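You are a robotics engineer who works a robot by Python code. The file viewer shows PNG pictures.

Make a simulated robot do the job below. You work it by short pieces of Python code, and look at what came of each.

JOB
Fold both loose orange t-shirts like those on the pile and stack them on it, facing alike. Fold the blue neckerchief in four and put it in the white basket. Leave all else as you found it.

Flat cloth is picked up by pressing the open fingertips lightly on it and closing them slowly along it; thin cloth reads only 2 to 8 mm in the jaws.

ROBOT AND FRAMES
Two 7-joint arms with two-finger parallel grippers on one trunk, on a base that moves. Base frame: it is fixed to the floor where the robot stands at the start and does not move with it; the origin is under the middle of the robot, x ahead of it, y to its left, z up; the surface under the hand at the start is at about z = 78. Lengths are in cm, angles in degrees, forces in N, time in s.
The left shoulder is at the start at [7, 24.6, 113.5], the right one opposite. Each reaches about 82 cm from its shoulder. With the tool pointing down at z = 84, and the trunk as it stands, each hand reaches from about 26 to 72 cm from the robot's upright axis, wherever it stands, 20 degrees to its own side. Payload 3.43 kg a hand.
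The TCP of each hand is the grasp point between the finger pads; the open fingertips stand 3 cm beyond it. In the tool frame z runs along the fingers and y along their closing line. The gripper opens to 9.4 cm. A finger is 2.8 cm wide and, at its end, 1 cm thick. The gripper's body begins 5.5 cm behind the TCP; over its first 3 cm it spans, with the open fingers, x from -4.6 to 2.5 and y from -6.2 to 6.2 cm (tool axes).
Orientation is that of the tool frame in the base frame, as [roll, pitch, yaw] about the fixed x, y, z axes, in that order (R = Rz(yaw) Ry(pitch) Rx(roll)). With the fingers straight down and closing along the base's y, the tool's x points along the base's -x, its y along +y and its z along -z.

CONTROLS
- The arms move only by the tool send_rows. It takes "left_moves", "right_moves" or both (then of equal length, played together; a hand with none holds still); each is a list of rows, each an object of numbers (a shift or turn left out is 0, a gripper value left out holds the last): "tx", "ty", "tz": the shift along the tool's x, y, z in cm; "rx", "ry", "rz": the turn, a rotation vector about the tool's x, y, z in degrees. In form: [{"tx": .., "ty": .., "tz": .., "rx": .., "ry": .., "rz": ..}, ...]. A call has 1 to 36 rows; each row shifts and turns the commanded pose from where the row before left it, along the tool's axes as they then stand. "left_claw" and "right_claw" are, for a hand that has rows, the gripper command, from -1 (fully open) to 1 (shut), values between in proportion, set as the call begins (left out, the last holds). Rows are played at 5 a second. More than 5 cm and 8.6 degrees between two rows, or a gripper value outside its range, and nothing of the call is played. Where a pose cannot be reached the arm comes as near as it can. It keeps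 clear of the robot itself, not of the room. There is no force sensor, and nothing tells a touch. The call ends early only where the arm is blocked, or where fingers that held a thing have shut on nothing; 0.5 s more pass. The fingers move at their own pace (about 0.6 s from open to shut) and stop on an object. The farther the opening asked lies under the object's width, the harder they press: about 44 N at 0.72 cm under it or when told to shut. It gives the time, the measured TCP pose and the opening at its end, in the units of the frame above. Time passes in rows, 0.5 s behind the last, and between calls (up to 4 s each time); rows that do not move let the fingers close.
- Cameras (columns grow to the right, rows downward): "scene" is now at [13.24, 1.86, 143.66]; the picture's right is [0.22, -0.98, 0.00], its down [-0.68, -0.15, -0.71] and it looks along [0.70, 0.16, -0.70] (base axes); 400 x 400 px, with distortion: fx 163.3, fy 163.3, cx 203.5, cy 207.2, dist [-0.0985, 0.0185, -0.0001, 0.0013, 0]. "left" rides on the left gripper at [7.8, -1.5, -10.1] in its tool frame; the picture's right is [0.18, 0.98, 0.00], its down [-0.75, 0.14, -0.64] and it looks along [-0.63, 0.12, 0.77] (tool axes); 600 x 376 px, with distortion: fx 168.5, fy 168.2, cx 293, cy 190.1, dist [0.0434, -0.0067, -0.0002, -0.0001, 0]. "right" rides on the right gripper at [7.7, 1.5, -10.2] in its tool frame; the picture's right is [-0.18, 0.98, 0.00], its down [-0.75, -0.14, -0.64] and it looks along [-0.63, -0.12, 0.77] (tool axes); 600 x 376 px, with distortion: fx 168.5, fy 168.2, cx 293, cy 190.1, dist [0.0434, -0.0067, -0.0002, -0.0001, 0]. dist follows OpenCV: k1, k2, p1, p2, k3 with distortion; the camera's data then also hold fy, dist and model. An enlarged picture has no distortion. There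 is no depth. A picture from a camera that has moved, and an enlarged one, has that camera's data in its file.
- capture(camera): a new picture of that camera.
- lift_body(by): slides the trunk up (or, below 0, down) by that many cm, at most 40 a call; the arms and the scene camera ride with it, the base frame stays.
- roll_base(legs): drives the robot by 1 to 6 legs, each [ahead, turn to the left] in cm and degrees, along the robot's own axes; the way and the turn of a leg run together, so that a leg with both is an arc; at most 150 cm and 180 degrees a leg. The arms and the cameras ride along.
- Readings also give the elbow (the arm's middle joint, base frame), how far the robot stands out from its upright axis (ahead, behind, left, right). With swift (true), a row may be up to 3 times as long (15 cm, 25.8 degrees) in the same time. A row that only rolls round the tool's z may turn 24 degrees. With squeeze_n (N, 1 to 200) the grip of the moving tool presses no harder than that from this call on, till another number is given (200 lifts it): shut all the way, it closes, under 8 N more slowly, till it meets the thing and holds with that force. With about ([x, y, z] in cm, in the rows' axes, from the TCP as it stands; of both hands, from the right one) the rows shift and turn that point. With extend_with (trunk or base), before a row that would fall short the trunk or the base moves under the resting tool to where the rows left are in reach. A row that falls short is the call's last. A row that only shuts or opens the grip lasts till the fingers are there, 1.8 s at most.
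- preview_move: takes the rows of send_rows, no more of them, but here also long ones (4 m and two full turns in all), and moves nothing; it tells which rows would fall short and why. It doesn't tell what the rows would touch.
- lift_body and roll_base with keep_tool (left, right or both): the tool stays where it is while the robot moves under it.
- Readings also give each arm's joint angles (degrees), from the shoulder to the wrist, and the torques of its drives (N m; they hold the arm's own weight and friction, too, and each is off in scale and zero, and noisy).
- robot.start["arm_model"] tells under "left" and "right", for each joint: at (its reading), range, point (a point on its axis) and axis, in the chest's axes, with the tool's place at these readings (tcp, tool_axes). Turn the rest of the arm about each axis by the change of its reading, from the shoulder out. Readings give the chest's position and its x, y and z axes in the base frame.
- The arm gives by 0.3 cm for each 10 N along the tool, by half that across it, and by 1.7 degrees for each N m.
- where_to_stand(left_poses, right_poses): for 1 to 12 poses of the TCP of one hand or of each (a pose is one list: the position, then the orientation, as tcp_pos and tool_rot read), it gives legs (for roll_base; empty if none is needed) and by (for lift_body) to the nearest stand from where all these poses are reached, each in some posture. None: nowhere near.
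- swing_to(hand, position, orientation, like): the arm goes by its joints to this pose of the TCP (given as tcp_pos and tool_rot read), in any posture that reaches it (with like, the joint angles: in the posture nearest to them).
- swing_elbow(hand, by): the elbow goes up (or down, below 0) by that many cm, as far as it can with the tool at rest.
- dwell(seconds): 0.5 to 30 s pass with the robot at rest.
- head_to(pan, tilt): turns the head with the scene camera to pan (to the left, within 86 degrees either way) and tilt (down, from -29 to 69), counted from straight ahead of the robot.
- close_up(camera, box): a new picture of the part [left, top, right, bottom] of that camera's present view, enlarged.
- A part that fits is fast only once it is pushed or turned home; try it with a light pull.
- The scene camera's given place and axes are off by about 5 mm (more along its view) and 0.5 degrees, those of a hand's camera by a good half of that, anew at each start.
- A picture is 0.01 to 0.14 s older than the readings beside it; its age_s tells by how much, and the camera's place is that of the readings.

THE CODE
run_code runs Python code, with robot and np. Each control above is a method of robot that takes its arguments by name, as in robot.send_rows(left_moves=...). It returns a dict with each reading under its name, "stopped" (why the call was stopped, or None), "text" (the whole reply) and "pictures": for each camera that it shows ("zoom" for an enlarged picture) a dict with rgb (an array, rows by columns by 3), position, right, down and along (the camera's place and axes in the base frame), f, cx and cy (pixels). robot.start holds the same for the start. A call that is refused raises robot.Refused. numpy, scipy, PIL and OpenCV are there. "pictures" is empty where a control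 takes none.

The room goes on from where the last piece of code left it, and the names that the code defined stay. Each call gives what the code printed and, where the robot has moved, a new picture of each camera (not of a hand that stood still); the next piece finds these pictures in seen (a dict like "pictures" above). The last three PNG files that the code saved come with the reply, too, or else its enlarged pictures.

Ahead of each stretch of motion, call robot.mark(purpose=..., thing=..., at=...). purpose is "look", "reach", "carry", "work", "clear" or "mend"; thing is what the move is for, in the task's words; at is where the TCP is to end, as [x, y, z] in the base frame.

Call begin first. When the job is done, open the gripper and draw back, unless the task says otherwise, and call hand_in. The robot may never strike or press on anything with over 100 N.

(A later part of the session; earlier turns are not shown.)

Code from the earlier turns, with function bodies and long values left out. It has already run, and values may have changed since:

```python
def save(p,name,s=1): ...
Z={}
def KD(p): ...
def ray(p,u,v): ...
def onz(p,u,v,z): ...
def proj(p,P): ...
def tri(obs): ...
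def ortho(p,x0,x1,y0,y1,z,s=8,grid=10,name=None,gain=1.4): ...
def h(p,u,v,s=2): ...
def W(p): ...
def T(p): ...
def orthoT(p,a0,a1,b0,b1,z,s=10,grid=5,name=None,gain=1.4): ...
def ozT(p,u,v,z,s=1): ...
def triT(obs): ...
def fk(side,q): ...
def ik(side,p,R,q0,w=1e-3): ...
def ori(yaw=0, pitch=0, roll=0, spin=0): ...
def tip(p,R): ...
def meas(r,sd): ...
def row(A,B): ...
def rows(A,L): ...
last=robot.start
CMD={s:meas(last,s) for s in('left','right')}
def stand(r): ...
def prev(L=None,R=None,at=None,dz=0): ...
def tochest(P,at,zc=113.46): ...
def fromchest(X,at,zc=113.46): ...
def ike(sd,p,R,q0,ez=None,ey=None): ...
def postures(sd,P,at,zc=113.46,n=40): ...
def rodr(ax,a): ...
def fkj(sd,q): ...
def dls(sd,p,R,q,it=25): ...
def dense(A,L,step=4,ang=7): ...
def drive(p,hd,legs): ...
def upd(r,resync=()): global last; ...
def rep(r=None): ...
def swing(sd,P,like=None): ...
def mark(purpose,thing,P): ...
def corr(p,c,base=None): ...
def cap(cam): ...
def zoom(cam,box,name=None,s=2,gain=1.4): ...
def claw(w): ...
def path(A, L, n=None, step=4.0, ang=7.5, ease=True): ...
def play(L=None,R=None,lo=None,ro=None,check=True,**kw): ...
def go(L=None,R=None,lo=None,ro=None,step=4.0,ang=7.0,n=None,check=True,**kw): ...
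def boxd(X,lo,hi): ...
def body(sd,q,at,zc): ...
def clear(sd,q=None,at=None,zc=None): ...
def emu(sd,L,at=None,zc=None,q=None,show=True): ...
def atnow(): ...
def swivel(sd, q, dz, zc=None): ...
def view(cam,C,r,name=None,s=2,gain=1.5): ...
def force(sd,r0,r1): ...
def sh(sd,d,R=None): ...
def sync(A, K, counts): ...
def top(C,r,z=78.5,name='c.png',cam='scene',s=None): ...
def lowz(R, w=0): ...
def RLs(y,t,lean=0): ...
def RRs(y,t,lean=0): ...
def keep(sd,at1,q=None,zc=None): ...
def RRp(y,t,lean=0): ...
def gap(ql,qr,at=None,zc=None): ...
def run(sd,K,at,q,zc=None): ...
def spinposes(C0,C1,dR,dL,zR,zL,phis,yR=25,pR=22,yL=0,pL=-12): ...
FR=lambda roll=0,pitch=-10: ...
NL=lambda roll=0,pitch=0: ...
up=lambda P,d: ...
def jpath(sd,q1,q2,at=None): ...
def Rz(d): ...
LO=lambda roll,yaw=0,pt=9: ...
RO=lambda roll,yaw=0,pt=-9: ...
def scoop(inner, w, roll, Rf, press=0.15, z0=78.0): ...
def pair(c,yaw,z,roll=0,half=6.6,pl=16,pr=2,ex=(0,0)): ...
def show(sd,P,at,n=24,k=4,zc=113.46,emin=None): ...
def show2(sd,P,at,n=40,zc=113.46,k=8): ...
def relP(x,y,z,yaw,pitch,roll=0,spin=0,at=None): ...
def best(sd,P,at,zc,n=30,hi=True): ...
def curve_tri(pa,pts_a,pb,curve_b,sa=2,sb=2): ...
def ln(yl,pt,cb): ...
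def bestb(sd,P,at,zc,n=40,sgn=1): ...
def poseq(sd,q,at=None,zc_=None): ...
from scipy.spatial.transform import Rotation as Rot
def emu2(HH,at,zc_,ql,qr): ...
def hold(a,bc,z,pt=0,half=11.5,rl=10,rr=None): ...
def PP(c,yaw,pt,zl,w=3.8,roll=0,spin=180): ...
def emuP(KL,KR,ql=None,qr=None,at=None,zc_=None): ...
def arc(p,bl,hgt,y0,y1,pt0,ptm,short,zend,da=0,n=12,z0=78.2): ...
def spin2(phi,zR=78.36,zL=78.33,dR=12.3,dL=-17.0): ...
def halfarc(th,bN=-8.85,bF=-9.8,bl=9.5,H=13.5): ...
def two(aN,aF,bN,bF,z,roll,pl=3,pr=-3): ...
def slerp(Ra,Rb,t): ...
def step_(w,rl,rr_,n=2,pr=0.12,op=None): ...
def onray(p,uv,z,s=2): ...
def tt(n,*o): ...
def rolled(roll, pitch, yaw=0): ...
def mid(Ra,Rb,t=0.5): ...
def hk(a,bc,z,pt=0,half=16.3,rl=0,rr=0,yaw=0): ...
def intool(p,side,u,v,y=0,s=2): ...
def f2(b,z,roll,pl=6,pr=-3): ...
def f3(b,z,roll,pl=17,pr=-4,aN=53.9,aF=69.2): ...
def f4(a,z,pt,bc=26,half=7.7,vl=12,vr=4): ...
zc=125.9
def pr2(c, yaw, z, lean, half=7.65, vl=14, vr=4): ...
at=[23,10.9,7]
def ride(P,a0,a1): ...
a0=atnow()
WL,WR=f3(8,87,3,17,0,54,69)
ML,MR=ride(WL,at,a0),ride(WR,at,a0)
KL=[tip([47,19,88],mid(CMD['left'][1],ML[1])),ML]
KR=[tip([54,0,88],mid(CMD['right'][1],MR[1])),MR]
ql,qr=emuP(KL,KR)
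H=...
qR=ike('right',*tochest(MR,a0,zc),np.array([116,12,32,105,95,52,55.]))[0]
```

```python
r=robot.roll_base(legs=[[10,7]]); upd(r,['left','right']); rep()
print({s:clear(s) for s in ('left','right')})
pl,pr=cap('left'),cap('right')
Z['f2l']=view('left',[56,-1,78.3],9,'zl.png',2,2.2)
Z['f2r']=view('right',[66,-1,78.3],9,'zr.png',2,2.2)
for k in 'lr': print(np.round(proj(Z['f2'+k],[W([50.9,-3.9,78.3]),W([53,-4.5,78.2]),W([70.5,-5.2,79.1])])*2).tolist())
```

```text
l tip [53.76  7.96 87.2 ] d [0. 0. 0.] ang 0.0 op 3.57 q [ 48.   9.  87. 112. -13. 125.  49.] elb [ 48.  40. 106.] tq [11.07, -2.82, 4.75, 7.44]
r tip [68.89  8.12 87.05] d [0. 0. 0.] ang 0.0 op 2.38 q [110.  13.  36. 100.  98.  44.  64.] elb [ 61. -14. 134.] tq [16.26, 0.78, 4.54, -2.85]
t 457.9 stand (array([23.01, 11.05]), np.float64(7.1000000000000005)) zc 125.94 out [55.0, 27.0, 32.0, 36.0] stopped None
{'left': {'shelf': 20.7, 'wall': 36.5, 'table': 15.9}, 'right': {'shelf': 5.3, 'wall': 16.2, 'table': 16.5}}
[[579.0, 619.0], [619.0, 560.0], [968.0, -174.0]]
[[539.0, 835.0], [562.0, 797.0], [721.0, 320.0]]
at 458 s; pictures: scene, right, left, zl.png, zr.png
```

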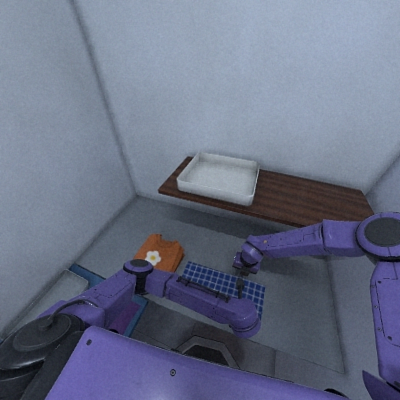

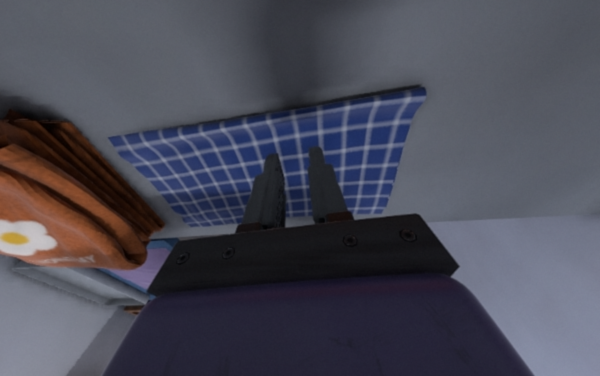

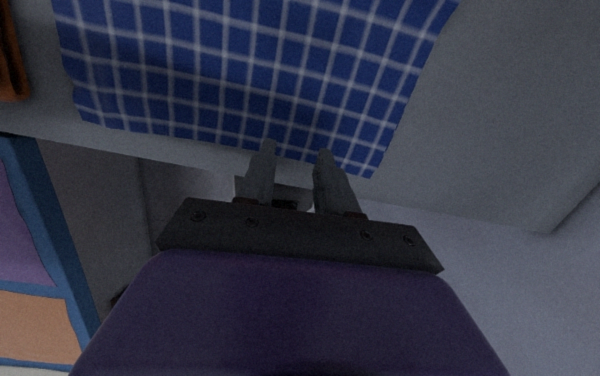

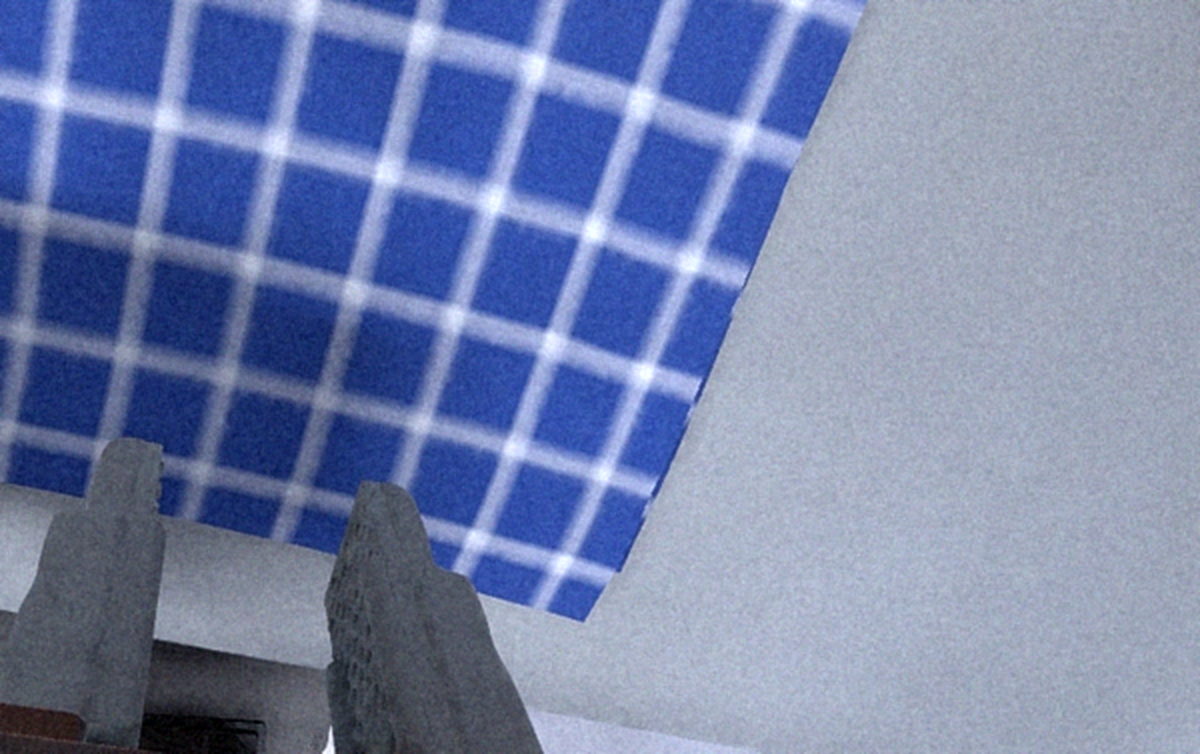

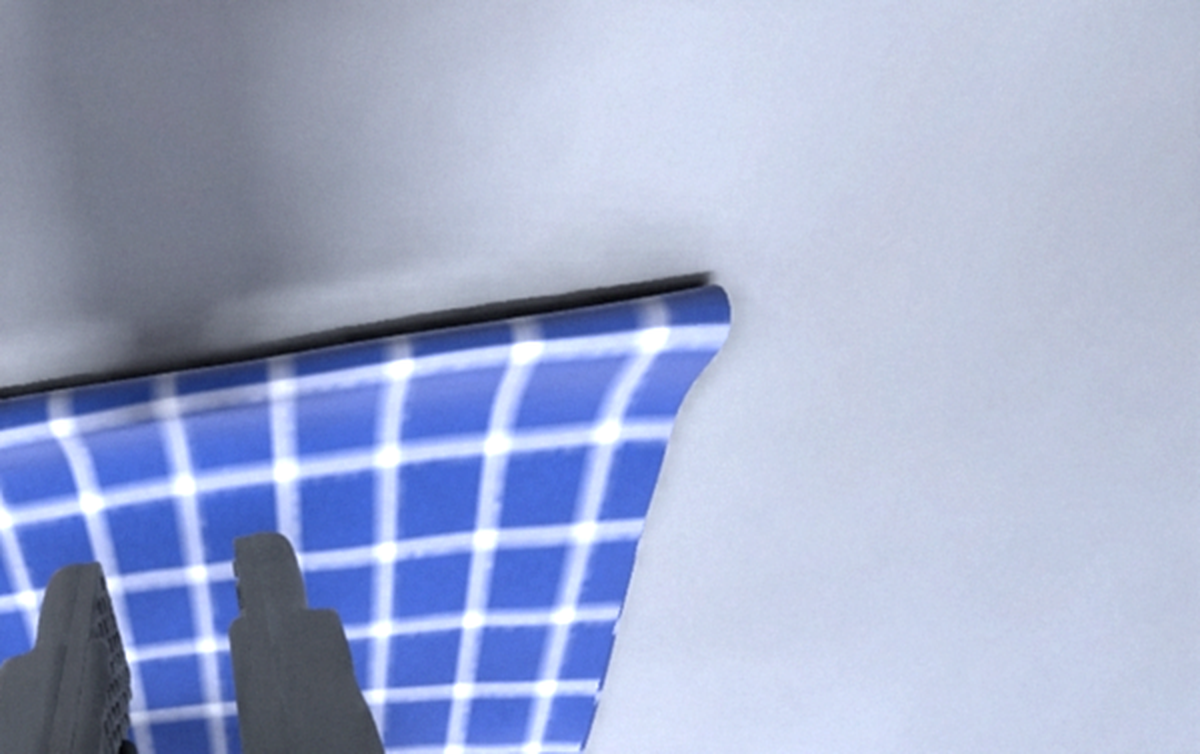

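```python
aN,aF=54.4,68.4
RN=lambda roll:ori(0,18,roll,180); RF=lambda roll:ori(0,-5,roll,180)
w=3.5
SL=scoop([aN,-1.55],w,6,RN,press=.2); SR=scoop([aF,-1.8],w,6,RF,press=.15)
print(np.round(SL[0]+3*SL[1][:,2],2),np.round(SR[0]+3*SR[1][:,2],2))
KL=[up(SL,3)]; KR=[up(SR,3.2)]
emuP(KL+[SL],KR+[SR])
mark('reach','blue neckerchief',SR)
go(KL,KR,lo=w,ro=w,n=7); rep(); print({s:clear(s) for s in ('left','right')})
Z['f2l']=view('left',[54,-3,78.3],5,'zl.png',2,2.4)
Z['f2r']=view('right',[68,-3,78.3],5,'zr.png',2,2.4)
for k,S in (('l',SL),('r',SR)):
    t=S[0]+3*S[1][:,2]; print(np.round(proj(Z['f2'+k],[W(t+sg*w/2*S[1][:,1]+sx*1.1*S[1][:,0]) for sg in (1,-1) for sx in (1,-1)])*2).tolist())
```

```text
[54.46 -3.29 78.47] [68.38 -3.54 78.22]
[54. -3. 81.] [ 40. -16.  84.  77. -16. 116.  51.] | [68. -4. 81.] [105.  31.  29. 102. 100.  38.  47.] gap 4.7 shelf 23.9 6.3 wall 7.1 [0.0, 0.0]
[54. -3. 78.] [ 36. -16.  84.  73. -16. 111.  52.] | [68. -4. 78.] [100.  29.  29.  97.  99.  35.  47.] gap 4.6 shelf 26.0 6.8 wall 8.0 [0.0, 0.0]
l tip [54.55 -3.24 81.45] d [ 0.1   0.05 -0.01] ang 0.3 op 3.57 q [ 49. -16.  78.  78.  -2. 111.  60.] elb [ 48.  28. 108.] tq [10.47, -6.28, 4.9, 6.82]
r tip [68.45 -3.52 81.32] d [ 0.06  0.03 -0.1 ] ang 0.2 op 3.48 q [104.  30.  30. 101.  99.  39.  47.] elb [ 60. -23. 130.] tq [15.81, -1.32, 4.31, -1.7]
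t 460.4 stand (array([23.02, 11.05]), np.float64(7.1000000000000005)) zc 125.94 out [55.0, 27.0, 31.0, 46.0] stopped None
{'left': {'shelf': 23.8, 'wall': 24.7, 'table': 9.9}, 'right': {'shelf': 6.2, 'wall': 7.3, 'table': 10.7}}
[[713.0, 351.0], [678.0, 472.0], [486.0, 312.0], [468.0, 439.0]]
[[813.0, 340.0], [830.0, 493.0], [545.0, 386.0], [582.0, 532.0]]
at 460 s; pictures: scene, right, left, zl.png, zr.png
```

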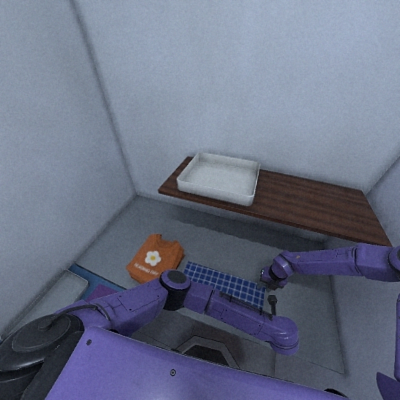

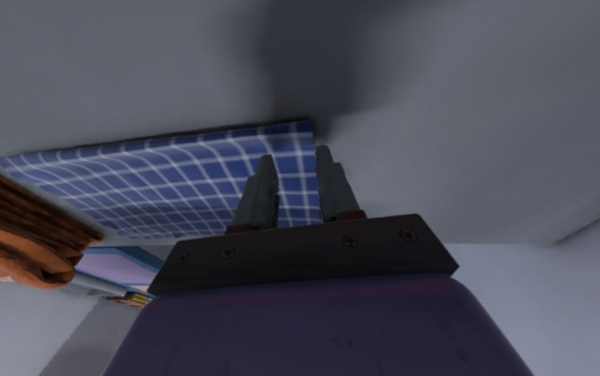

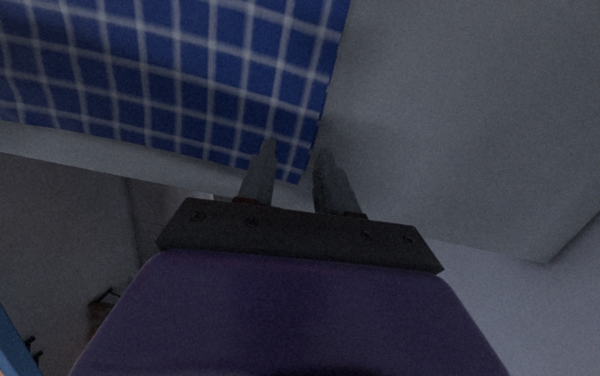

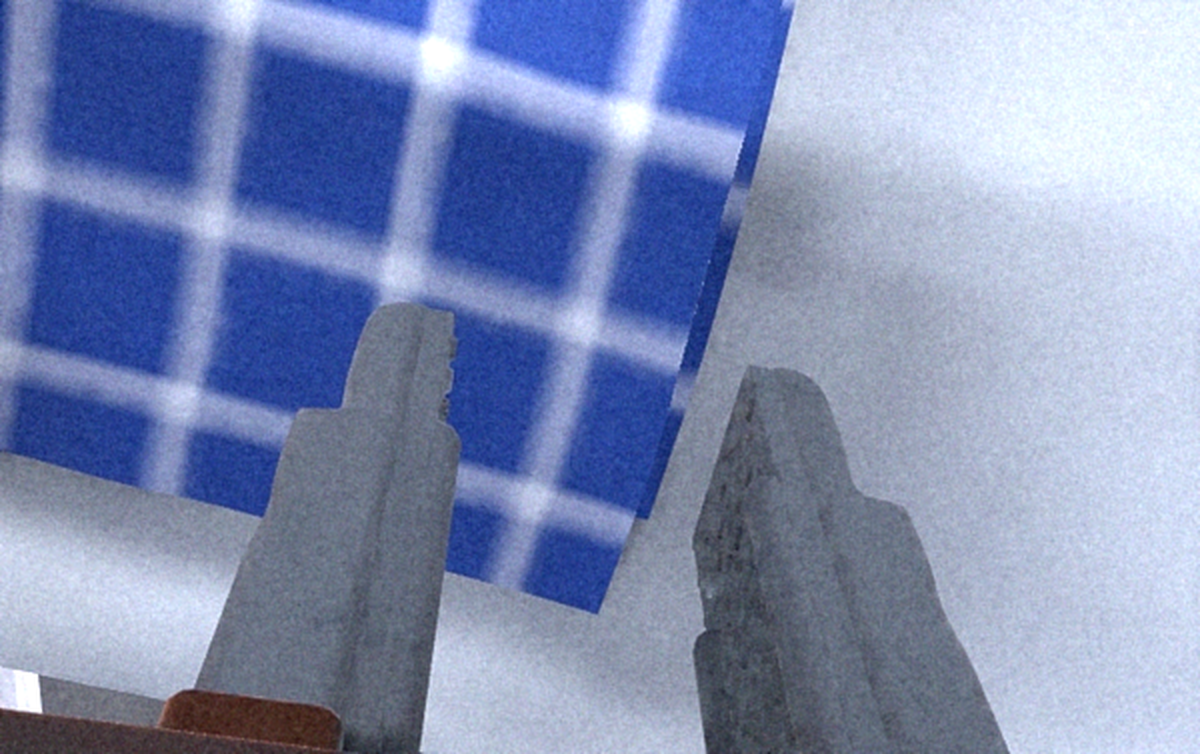

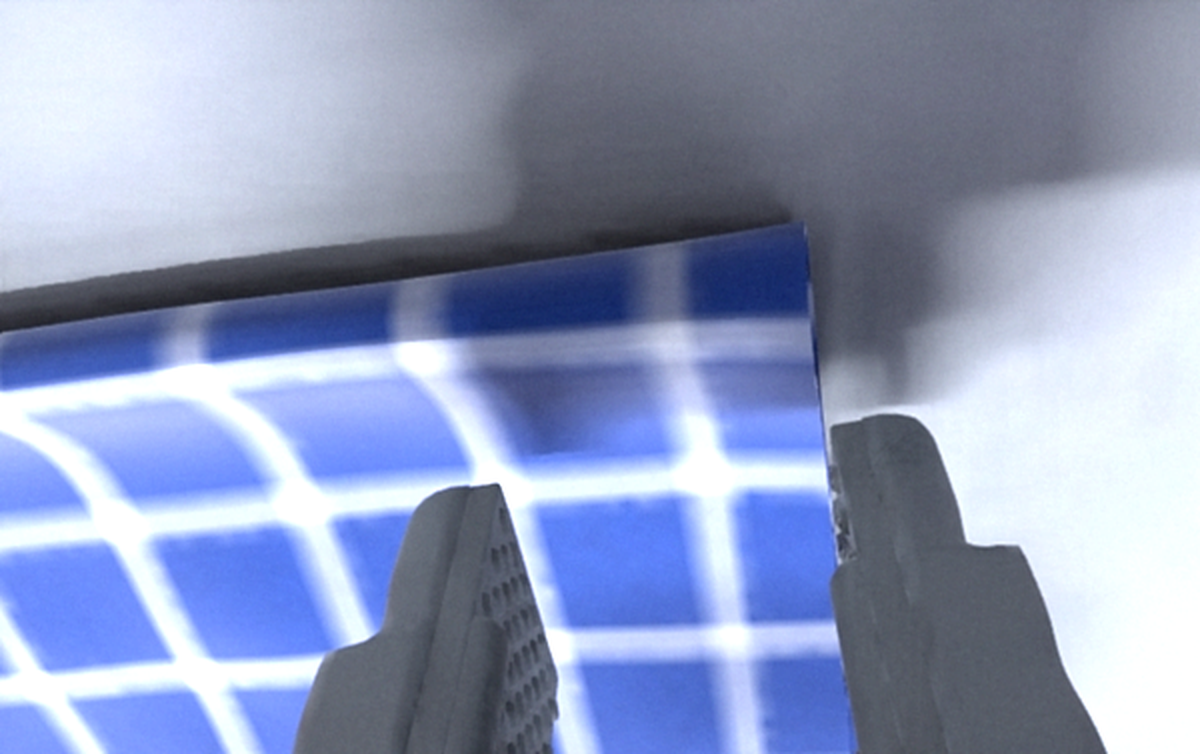

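```python
sh=lambda P,d:(P[0]+np.array(d,float),P[1])
SL=scoop([aN,-1.75],w,6,RN,press=.2); SR=scoop([aF,-2.2],w,6,RF,press=.15)
go([SL],[SR],n=4); rep()
go([sh(SL,[0,.45,-.03])],[sh(SR,[0,.45,-.03])],lo=2.6,ro=2.6,n=2,squeeze_n=20)
go([sh(SL,[0,1.45,-.12])],[sh(SR,[0,1.45,-.12])],lo=0,ro=0,n=4,squeeze_n=20)
rep()
Z['f2l']=view('left',[54,-2,78.3],5,'zl.png',2,2.4)
Z['f2r']=view('right',[68,-2,78.3],5,'zr.png',2,2.4)
```

```text
Traceback (most recent call last):
  File "code236", line 4, in <module>
    go([SL],[SR],n=4); rep()
    ~~^^^^^^^^^^^^^^^
  File "code18", line 38, in go
    return play(D.get('left'),D.get('right'),lo,ro,check,**kw)
  File "code18", line 25, in play
    if 'every row is in reach' not in t: raise RuntimeError(t)
                                         ^^^^^^^^^^^^^^^^^^^^^
RuntimeError: left hand would fall short: row 1, 2, 3, 4 (row 1: the arm would meet the robot's body; short by 0.7 cm and 0.0 degrees; the last pose is in reach with the trunk moved by -5.0 cm; with extend_with the robot looks for a place from which the rows are in reach)
at 460 s; pictures: scene
```

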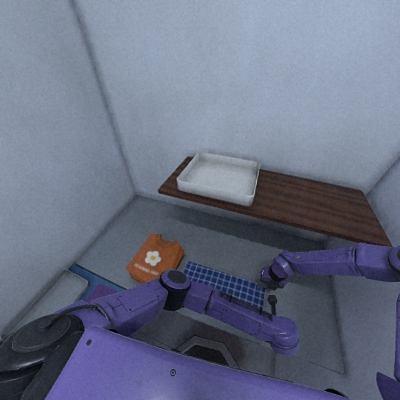

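```python
for roll in (5,4,3,2):
    S=scoop([aN,-1.75],w,roll,RN,press=.2)
    t=robot.preview_move(left_moves=rows(CMD['left'],path(CMD['left'],[S],4,4,7)),right_moves=rows(CMD['right'],path(CMD['right'],[SR],4,4,7)))['text']
    print(roll,t[:200])
q=np.array(last['left_joint angles'])
for dz in (5,10): print(np.round(swivel('left',q,dz)))
```

```text
5 left hand would fall short: row 1, 2, 3, 4 (row 1: the arm would meet the robot's body; short by 0.7 cm and 0.0 degrees; the last pose is in reach with the trunk moved by -5.0 cm; with extend_with the
4 left hand would fall short: row 3 (row 3: the arm would meet the robot's body; short by 0.8 cm and 1.0 degrees; another posture of the arm reaches the last pose; with extend_with the robot looks for a
3 every row is in reach
2 every row is in reach
[ 61. -20.  68.  79.  17. 101.  72.]
[ 61. -20.  68.  79.  17. 101.  72.]
at 460 s; pictures: scene
```

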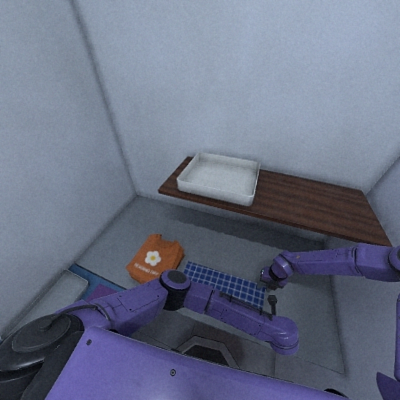

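```python
for roll in (3.6,3.3,3):
    SL=scoop([aN,-1.65],w,roll,RN,press=.22)
    t=robot.preview_move(left_moves=rows(CMD['left'],path(CMD['left'],[SL],4,4,7)),right_moves=rows(CMD['right'],path(CMD['right'],[SR],4,4,7)))['text']
    if 'every row' in t: break
print(roll)
go([SL],[SR],n=4); rep()
SL2=(SL[0]+3*SL[1][:,2]); RL2=RN(5)
go([tip(SL2+[0,.45,-.0],RN(roll+.5))],[sh(SR,[0,.45,-.03])],lo=2.6,ro=2.6,n=2,squeeze_n=20)
go([tip(SL2+[0,1.45,-.08],RL2)],[sh(SR,[0,1.45,-.12])],lo=0,ro=0,n=4,squeeze_n=20)
rep()
Z['f2l']=view('left',[54,-2,78.3],5,'zl.png',2,2.4)
Z['f2r']=view('right',[68,-2,78.3],5,'zr.png',2,2.4)
```

```text
3.6
l tip [54.56 -3.36 78.56] d [0.12 0.03 0.21] ang 0.1 op 3.55 q [ 46. -15.  76.  76.  -2. 104.  63.] elb [ 47.  28. 107.] tq [7.88, -5.84, 4.01, 6.78]
r tip [68.5  -3.86 78.34] d [0.12 0.1  0.12] ang 0.3 op 3.48 q [99. 29. 30. 96. 98. 37. 47.] elb [ 60. -23. 128.] tq [14.17, -1.13, 3.61, -1.9]
t 461.6 stand (array([23.02, 11.05]), np.float64(7.1000000000000005)) zc 126.06 out [55.0, 27.0, 31.0, 45.0] stopped None
l tip [54.43 -2.01 78.57] d [-0.02 -0.05  0.29] ang 0.3 op 0.21 q [ 47. -13.  76.  78.  -2. 105.  63.] elb [ 48.  29. 107.] tq [7.98, -4.08, 3.24, 4.69]
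r tip [68.37 -2.42 78.26] d [-0.    0.07  0.16] ang 0.2 op 0.21 q [98. 28. 31. 96. 98. 37. 48.] elb [ 61. -22. 127.] tq [14.03, -0.07, 3.82, -2.27]
t 464.0 stand (array([23.02, 11.05]), np.float64(7.1000000000000005)) zc 126.04 out [55.0, 27.0, 31.0, 44.0] stopped None
at 464 s; pictures: scene, right, left, zl.png, zr.png
```

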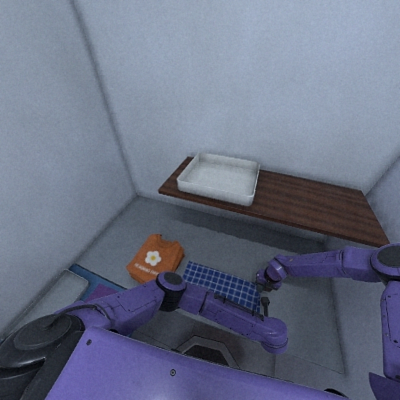

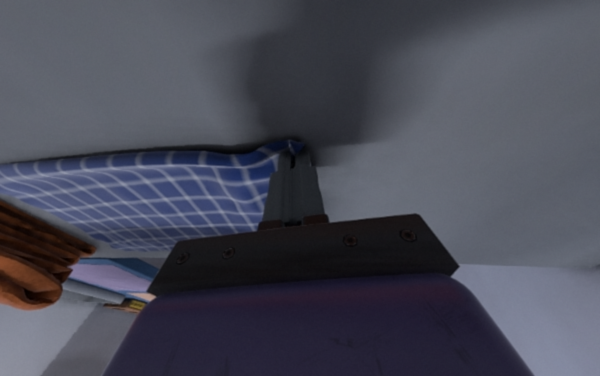

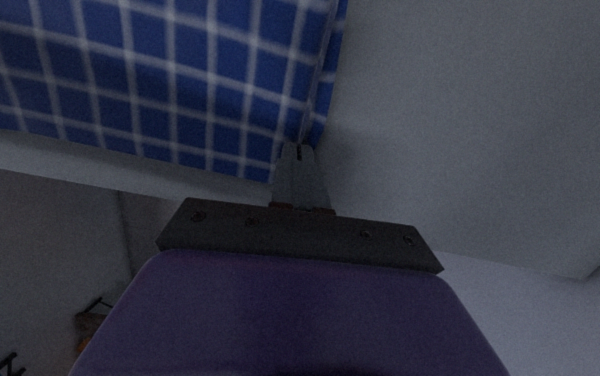

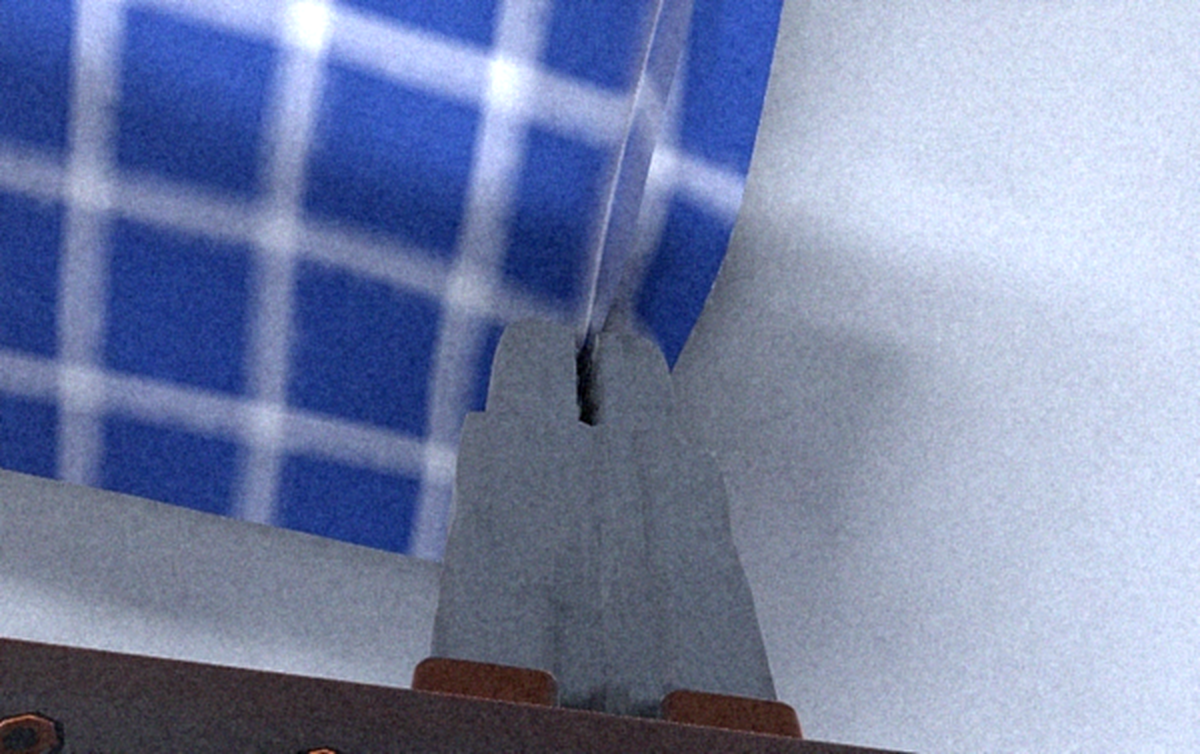

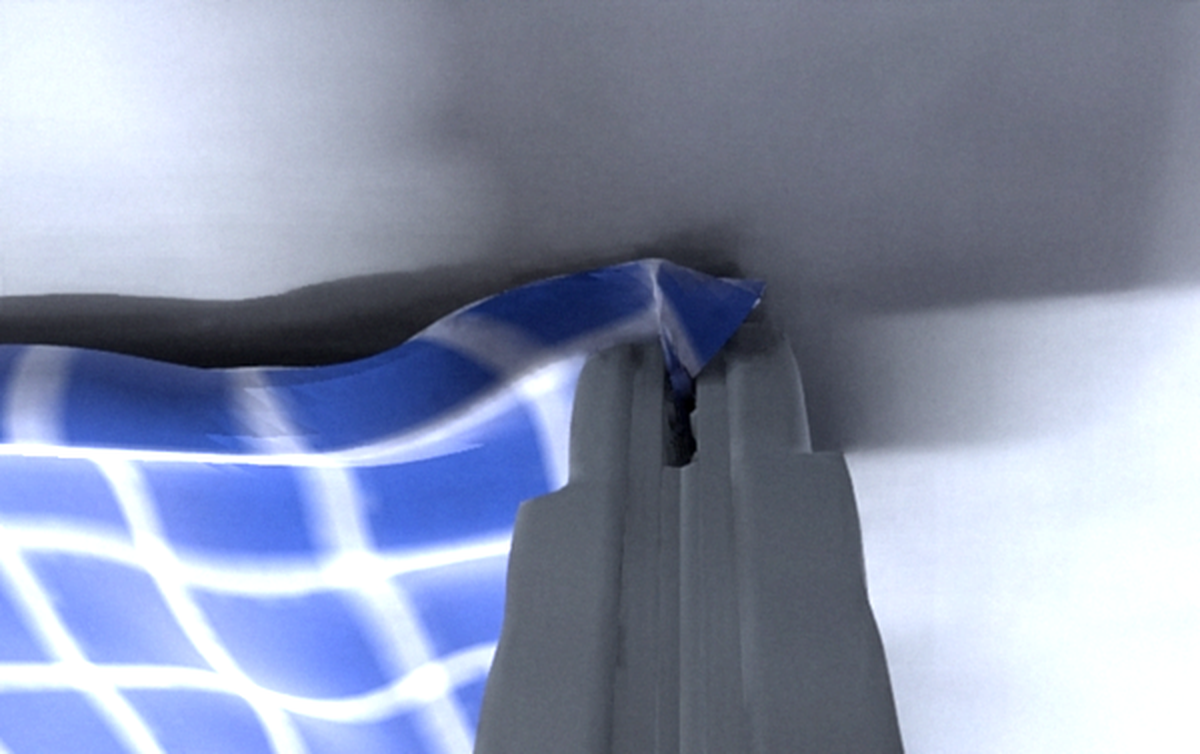

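```python
def f5(b,z,roll,pl=18,pr=-5,db=0): return tip([aN,b,z],ori(0,pl,roll,180)),tip([aF,b-0.4+db,z],ori(0,pr,roll,180))
mark('work','blue neckerchief',f5(31.5,80,8)[1])
H=f5(-0.8,82.5,4)
go([H[0]],[H[1]],n=4); rep()
Z['f2l']=view('left',[57,-1,80],8,'zl.png',2,2.4)
Z['f2r']=view('right',[66,-1,80],7,'zr.png',2,2.4)
Z['f2s']=view('scene',[61,2,80],12,'zs.png',2,1.8)
```

```text
l tip [54.51 -0.79 82.49] d [ 0.11  0.01 -0.01] ang 0.1 op 0.21 q [ 52. -10.  77.  88.  -0. 111.  62.] elb [ 49.  31. 108.] tq [10.54, -4.48, 5.48, 6.74]
r tip [68.45 -1.14 82.47] d [ 0.04  0.04 -0.03] ang 0.3 op 0.21 q [106.  26.  30. 101.  99.  41.  51.] elb [ 60. -21. 131.] tq [15.37, -0.4, 4.57, -2.4]
t 465.5 stand (array([23.02, 11.05]), np.float64(7.1000000000000005)) zc 125.85 out [55.0, 27.0, 31.0, 43.0] stopped None
at 465 s; pictures: scene, right, left, zl.png, zr.png, zs.png
```

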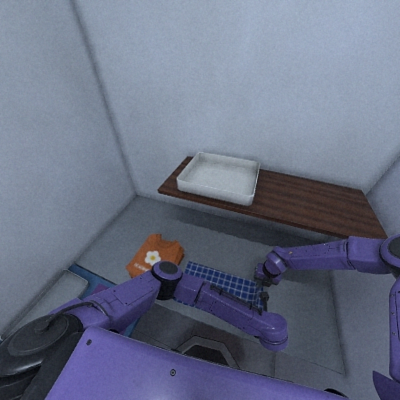

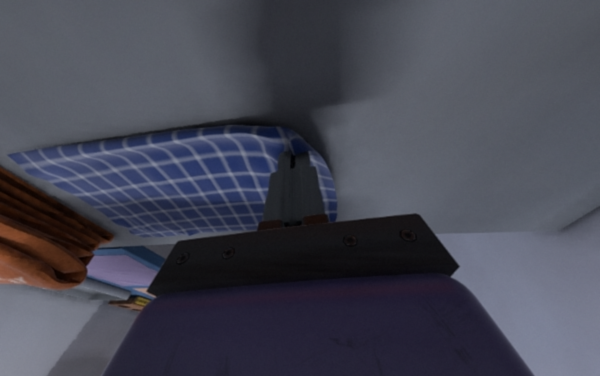

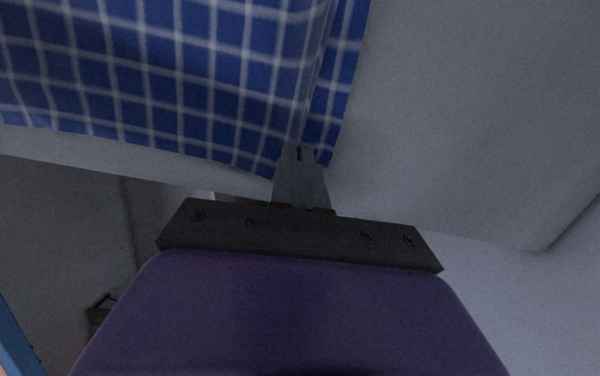

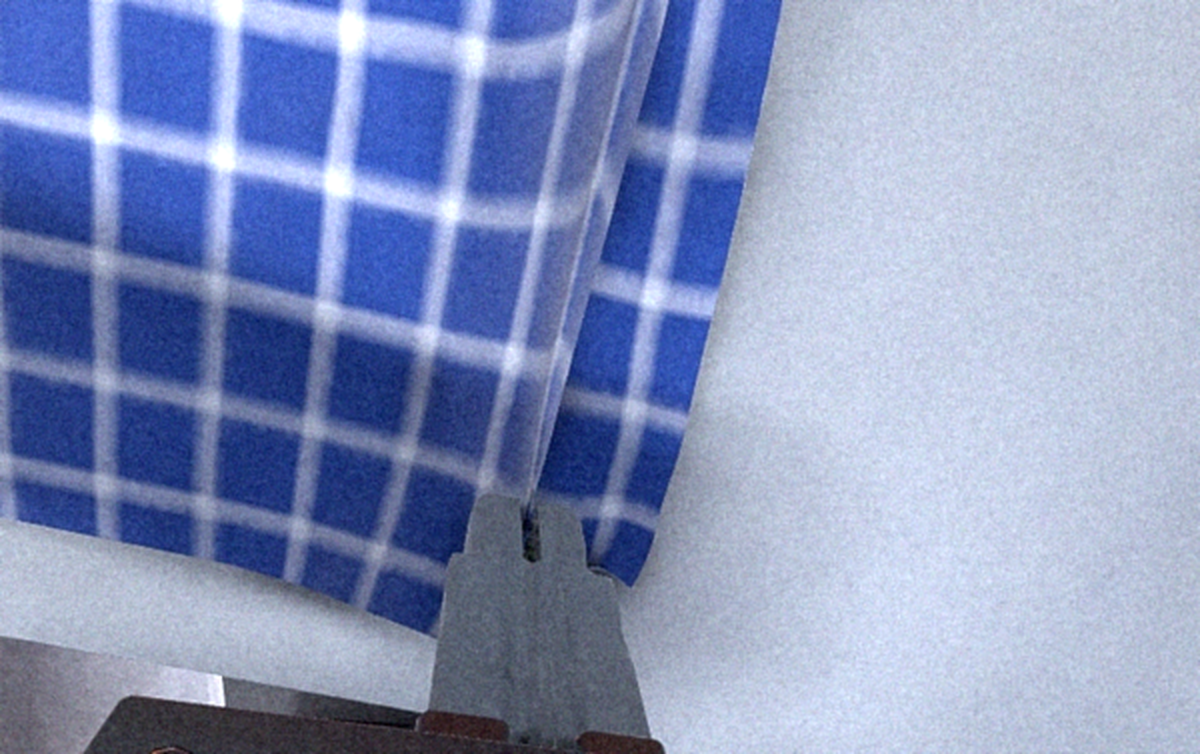

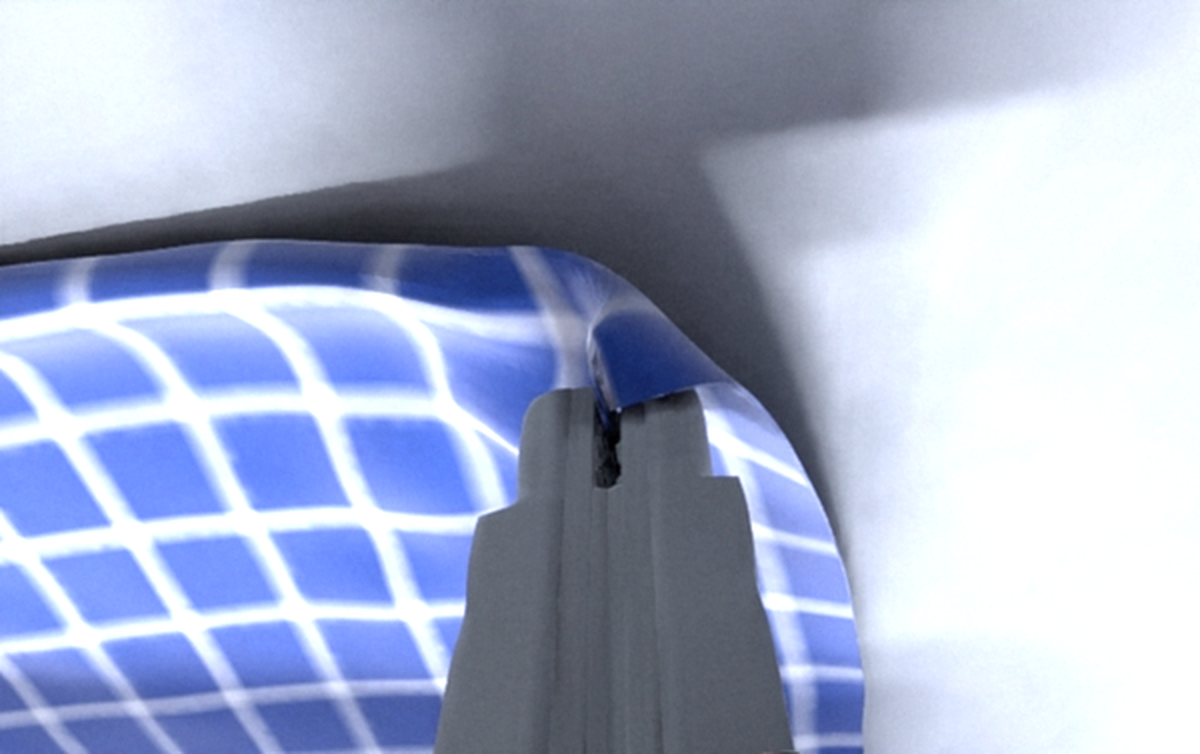

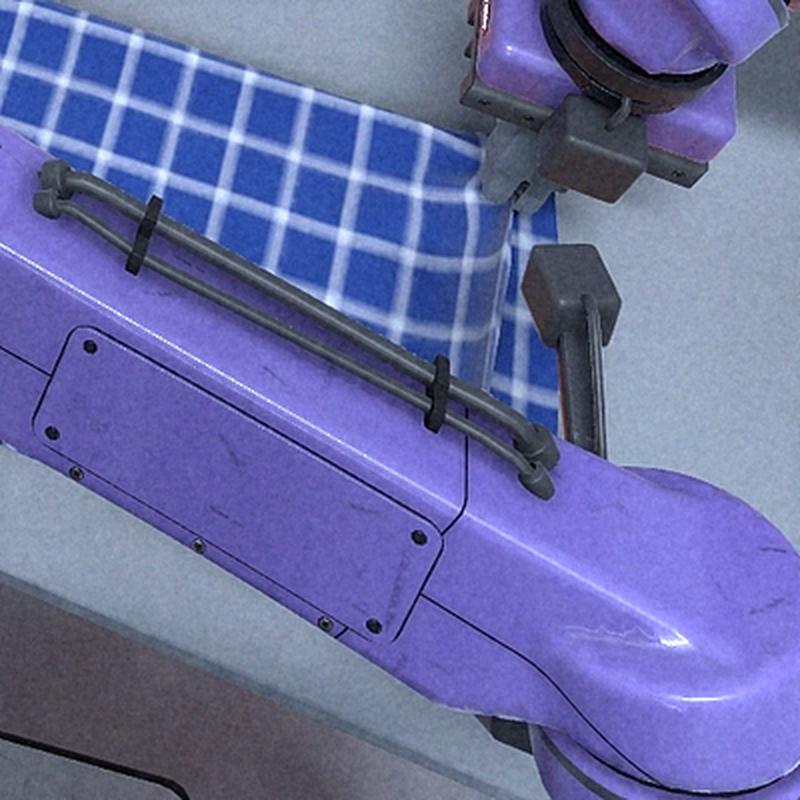

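```python
p=Z['f2l']
print([np.round(ozT(p,u,v,78.2,2)[:2],1).tolist() for u,v in ((632,587),(655,530),(685,430),(715,300),(750,160))])
print('stripe',[np.round(ozT(p,u,v,78.2,2)[:2],1).tolist() for u,v in ((612,510),(637,408),(653,295),(683,150))])
zz=view('left',[54,-2.5,79],3.5,'zl.png',2,2.6)
print(last['left_joint torques'],last['right_joint torques'])
```

```text
[[53.2, -4.8], [55.1, -5.0], [58.0, -5.1], [61.3, -4.9], [64.4, -4.8]]
stripe [[55.4, -3.6], [58.3, -3.6], [61.1, -3.2], [64.3, -3.1]]
[10.54, -4.48, 5.48, 6.74, -0.03, -0.14, 0.08] [15.37, -0.4, 4.57, -2.4, -0.08, -0.02, -0.13]
at 465 s; pictures: zl.png
```

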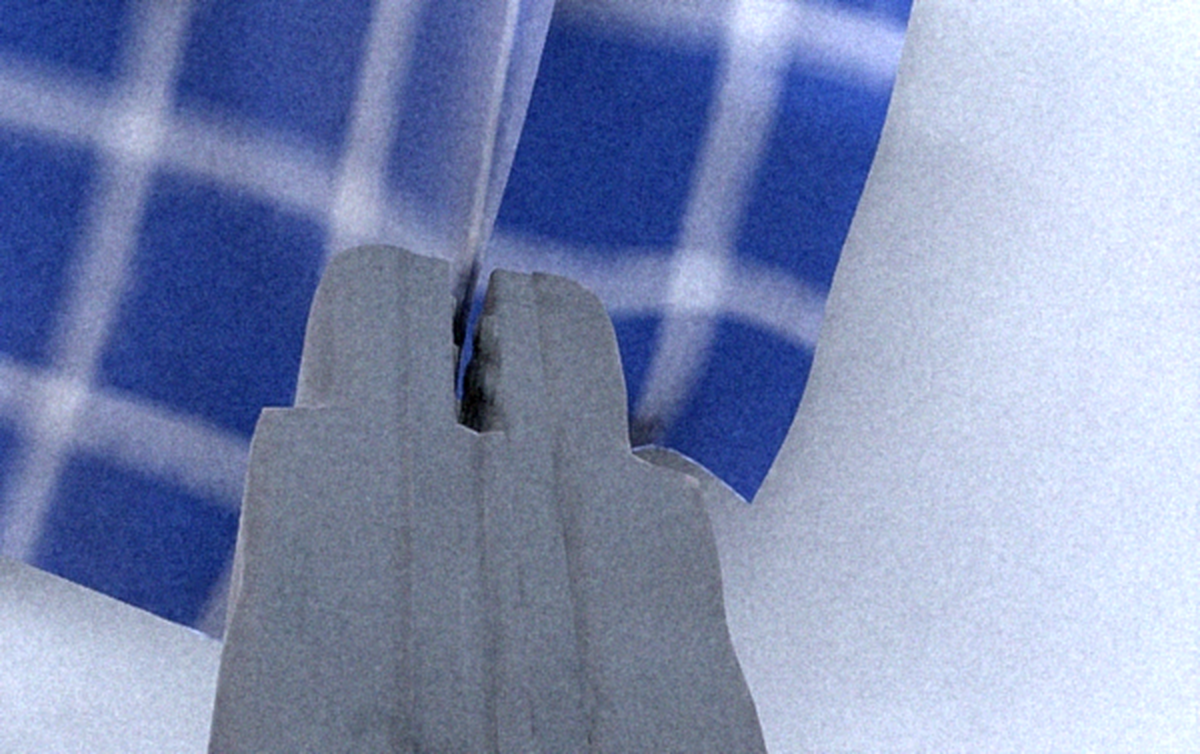

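```python
aN=55.0
RN=lambda roll:ori(0,13,roll,180)
w=3.8
mark('mend','blue neckerchief',tip([aN,-1.6,78.5],RN(2)))
P1=tip([aN-.3,-0.8,79.3],RN(2.5)); PRr=f5(-1.0,80.0,5)[1]
emuP([P1],[PRr])
go([P1],[PRr],n=4)
go([tip([aN,-1.55,79.0],RN(2.5))],None,lo=w,n=3)
rep()
Z['f2l']=view('left',[55,-2,78.5],5,'zl.png',2,2.6)
S=tip([aN,-1.55,78.45],RN(2.5)); t=S[0]+3*S[1][:,2]
print(np.round(proj(Z['f2l'],[W(t+sg*w/2*S[1][:,1]+sx*1.1*S[1][:,0]) for sg in (1,-1) for sx in (1,-1)])*2).tolist())
```

```text
[55. -1. 79.] [ 48. -10.  80.  82.   3. 104.  60.] | [68. -1. 80.] [102.  26.  30.  99.  99.  38.  50.] gap 3.0 shelf 24.6 6.2 wall 9.4 [0.0, 0.0]
l tip [55.1  -1.54 78.97] d [ 0.1   0.01 -0.03] ang 0.1 op 3.82 q [ 47. -10.  80.  80.   4. 103.  60.] elb [ 48.  30. 106.] tq [11.11, -6.22, 5.59, 6.68]
r tip [68.5  -1.4  79.93] d [ 0.1   0.02 -0.07] ang 0.4 op 0.21 q [102.  25.  31.  98.  99.  39.  50.] elb [ 61. -21. 129.] tq [15.72, -0.73, 4.39, -1.83]
t 467.9 stand (array([23.02, 11.05]), np.float64(7.1000000000000005)) zc 125.85 out [55.0, 27.0, 31.0, 43.0] stopped None
[[661.0, 393.0], [624.0, 512.0], [414.0, 350.0], [398.0, 476.0]]
at 468 s; pictures: scene, right, left, zl.png
```

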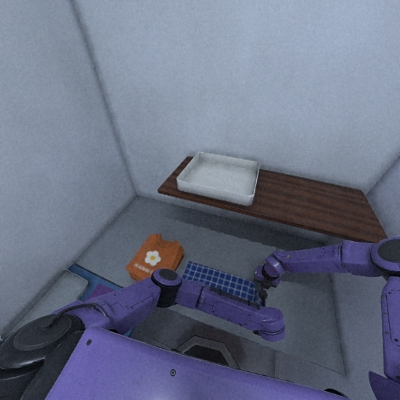

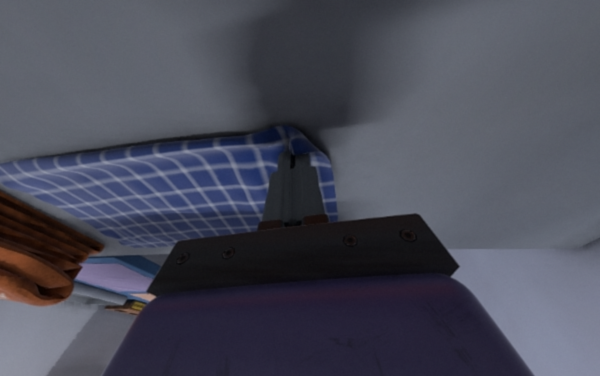

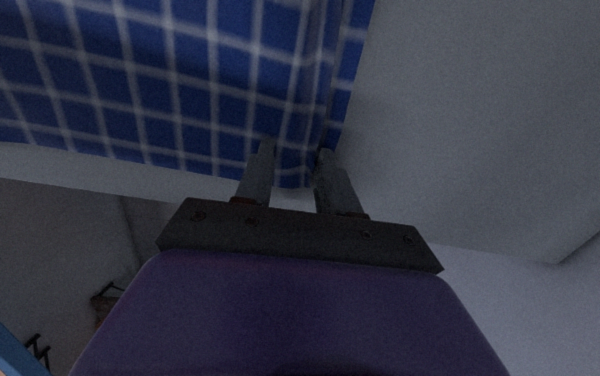

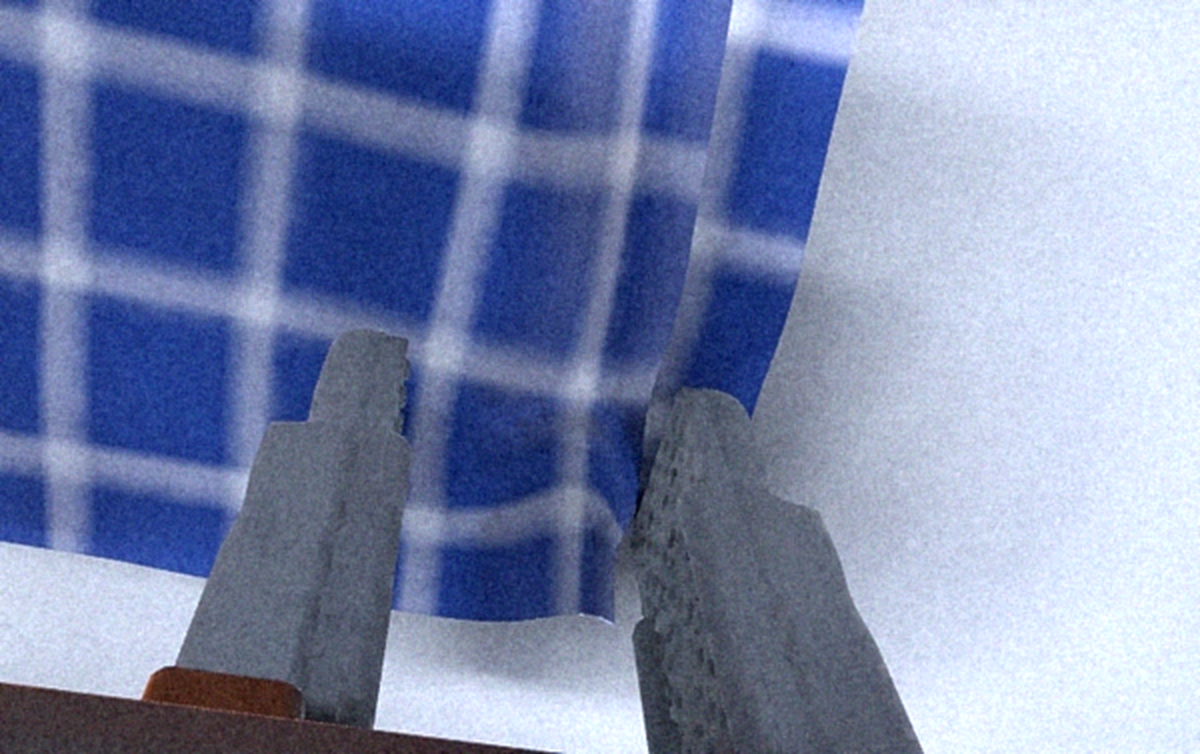

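```python
go([tip([aN,-1.6,78.22],RN(3))],None,n=2); rep()
go([tip([aN,-1.1,78.2],RN(3))],None,lo=2.8,n=2,squeeze_n=20)
go([tip([aN,0.0,78.2],RN(3))],None,lo=0,n=4,squeeze_n=20)
rep()
Z['f2l']=view('left',[56,-1,78.5],6,'zl.png',2,2.6)
```

```text
l tip [55.1  -1.64 78.51] d [ 0.1  -0.01  0.29] ang 0.5 op 3.8 q [ 47. -11.  80.  79.   4. 102.  60.] elb [ 48.  30. 106.] tq [8.26, -4.54, 2.85, 5.11]
r tip [68.46 -1.36 79.94] d [ 0.07  0.06 -0.06] ang 0.4 op 0.21 q [102.  25.  31.  98.  99.  39.  50.] elb [ 61. -21. 129.] tq [16.19, -1.08, 4.24, -1.56]
t 468.8 stand (array([23.02, 11.05]), np.float64(7.1000000000000005)) zc 125.86 out [55.0, 27.0, 31.0, 43.0] stopped None
l tip [55.04 -0.11 78.46] d [ 0.05 -0.09  0.26] ang 0.4 op 0.27 q [ 48.  -8.  79.  82.   4. 103.  60.] elb [ 48.  32. 106.] tq [9.93, -3.62, 2.87, 5.07]
r tip [68.43 -1.36 79.97] d [ 0.03  0.06 -0.03] ang 0.4 op 0.21 q [102.  25.  31.  98.  99.  39.  50.] elb [ 61. -21. 129.] tq [15.92, -0.75, 4.26, -1.87]
t 470.9 stand (array([23.02, 11.05]), np.float64(7.1000000000000005)) zc 125.85 out [55.0, 27.0, 31.0, 43.0] stopped None
at 471 s; pictures: scene, left, zl.png
```

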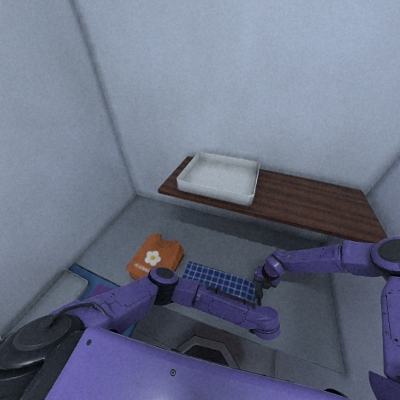

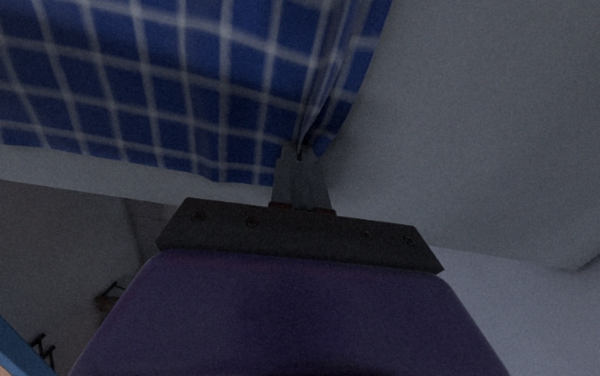

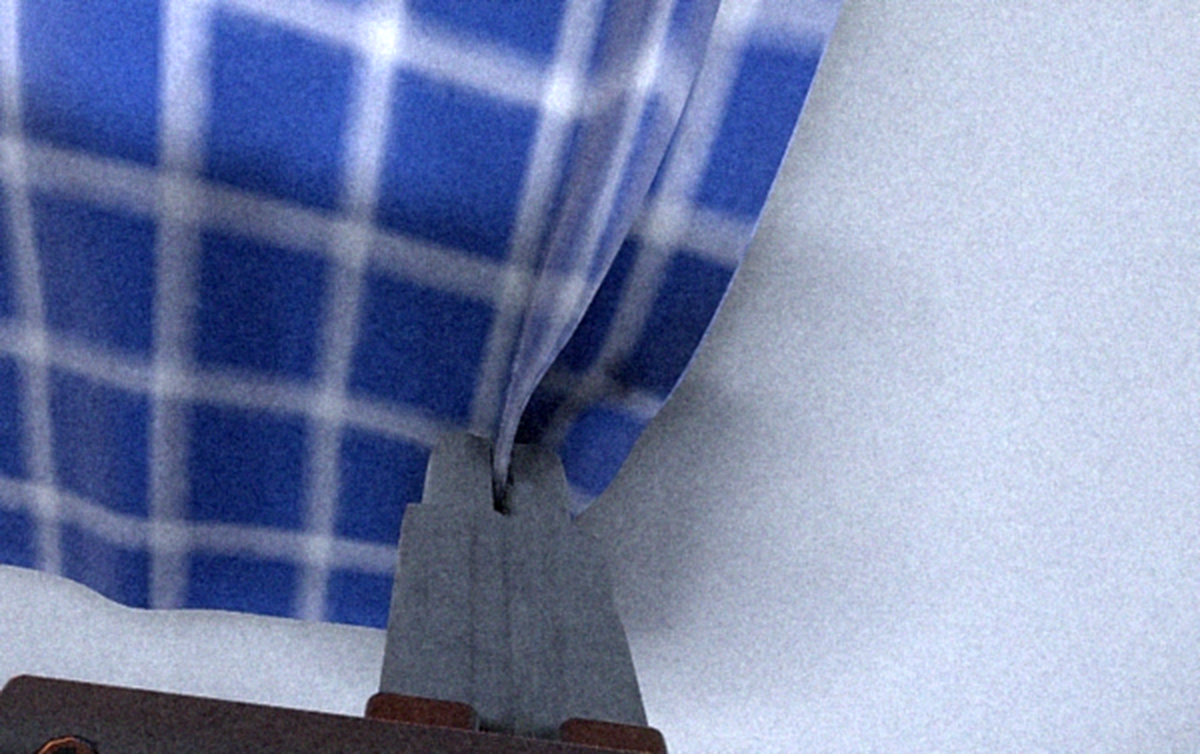

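```python
def f5(b,z,roll,pl=15,pr=-5,db=0,aN=55.0): return tip([aN,b,z],ori(0,pl,roll,180)),tip([aF,b+db,z],ori(0,pr,roll,180))
mark('work','blue neckerchief',f5(31.5,80,8)[1])
H=f5(2.0,84,3,db=-1.5)
go([H[0]],[H[1]],n=5); rep()
Z['f2l']=view('left',[57,2,81],9,'zl.png',2,2.4)
Z['f2r']=view('right',[66,1,81],8,'zr.png',2,2.4)
```

```text
l tip [55.05  2.03 83.98] d [ 0.07  0.03 -0.01] ang 0.4 op 0.25 q [ 55.  -3.  80.  95.   4. 111.  60.] elb [ 51.  34. 109.] tq [12.49, -4.52, 5.72, 6.42]
r tip [68.5   0.54 83.94] d [ 0.11  0.03 -0.06] ang 0.3 op 0.21 q [108.  24.  32. 101. 100.  44.  52.] elb [ 61. -20. 132.] tq [15.23, -0.38, 4.62, -2.5]
t 472.6 stand (array([23.02, 11.05]), np.float64(7.1000000000000005)) zc 125.85 out [55.0, 27.0, 31.0, 42.0] stopped None
at 473 s; pictures: scene, right, left, zl.png, zr.png
```

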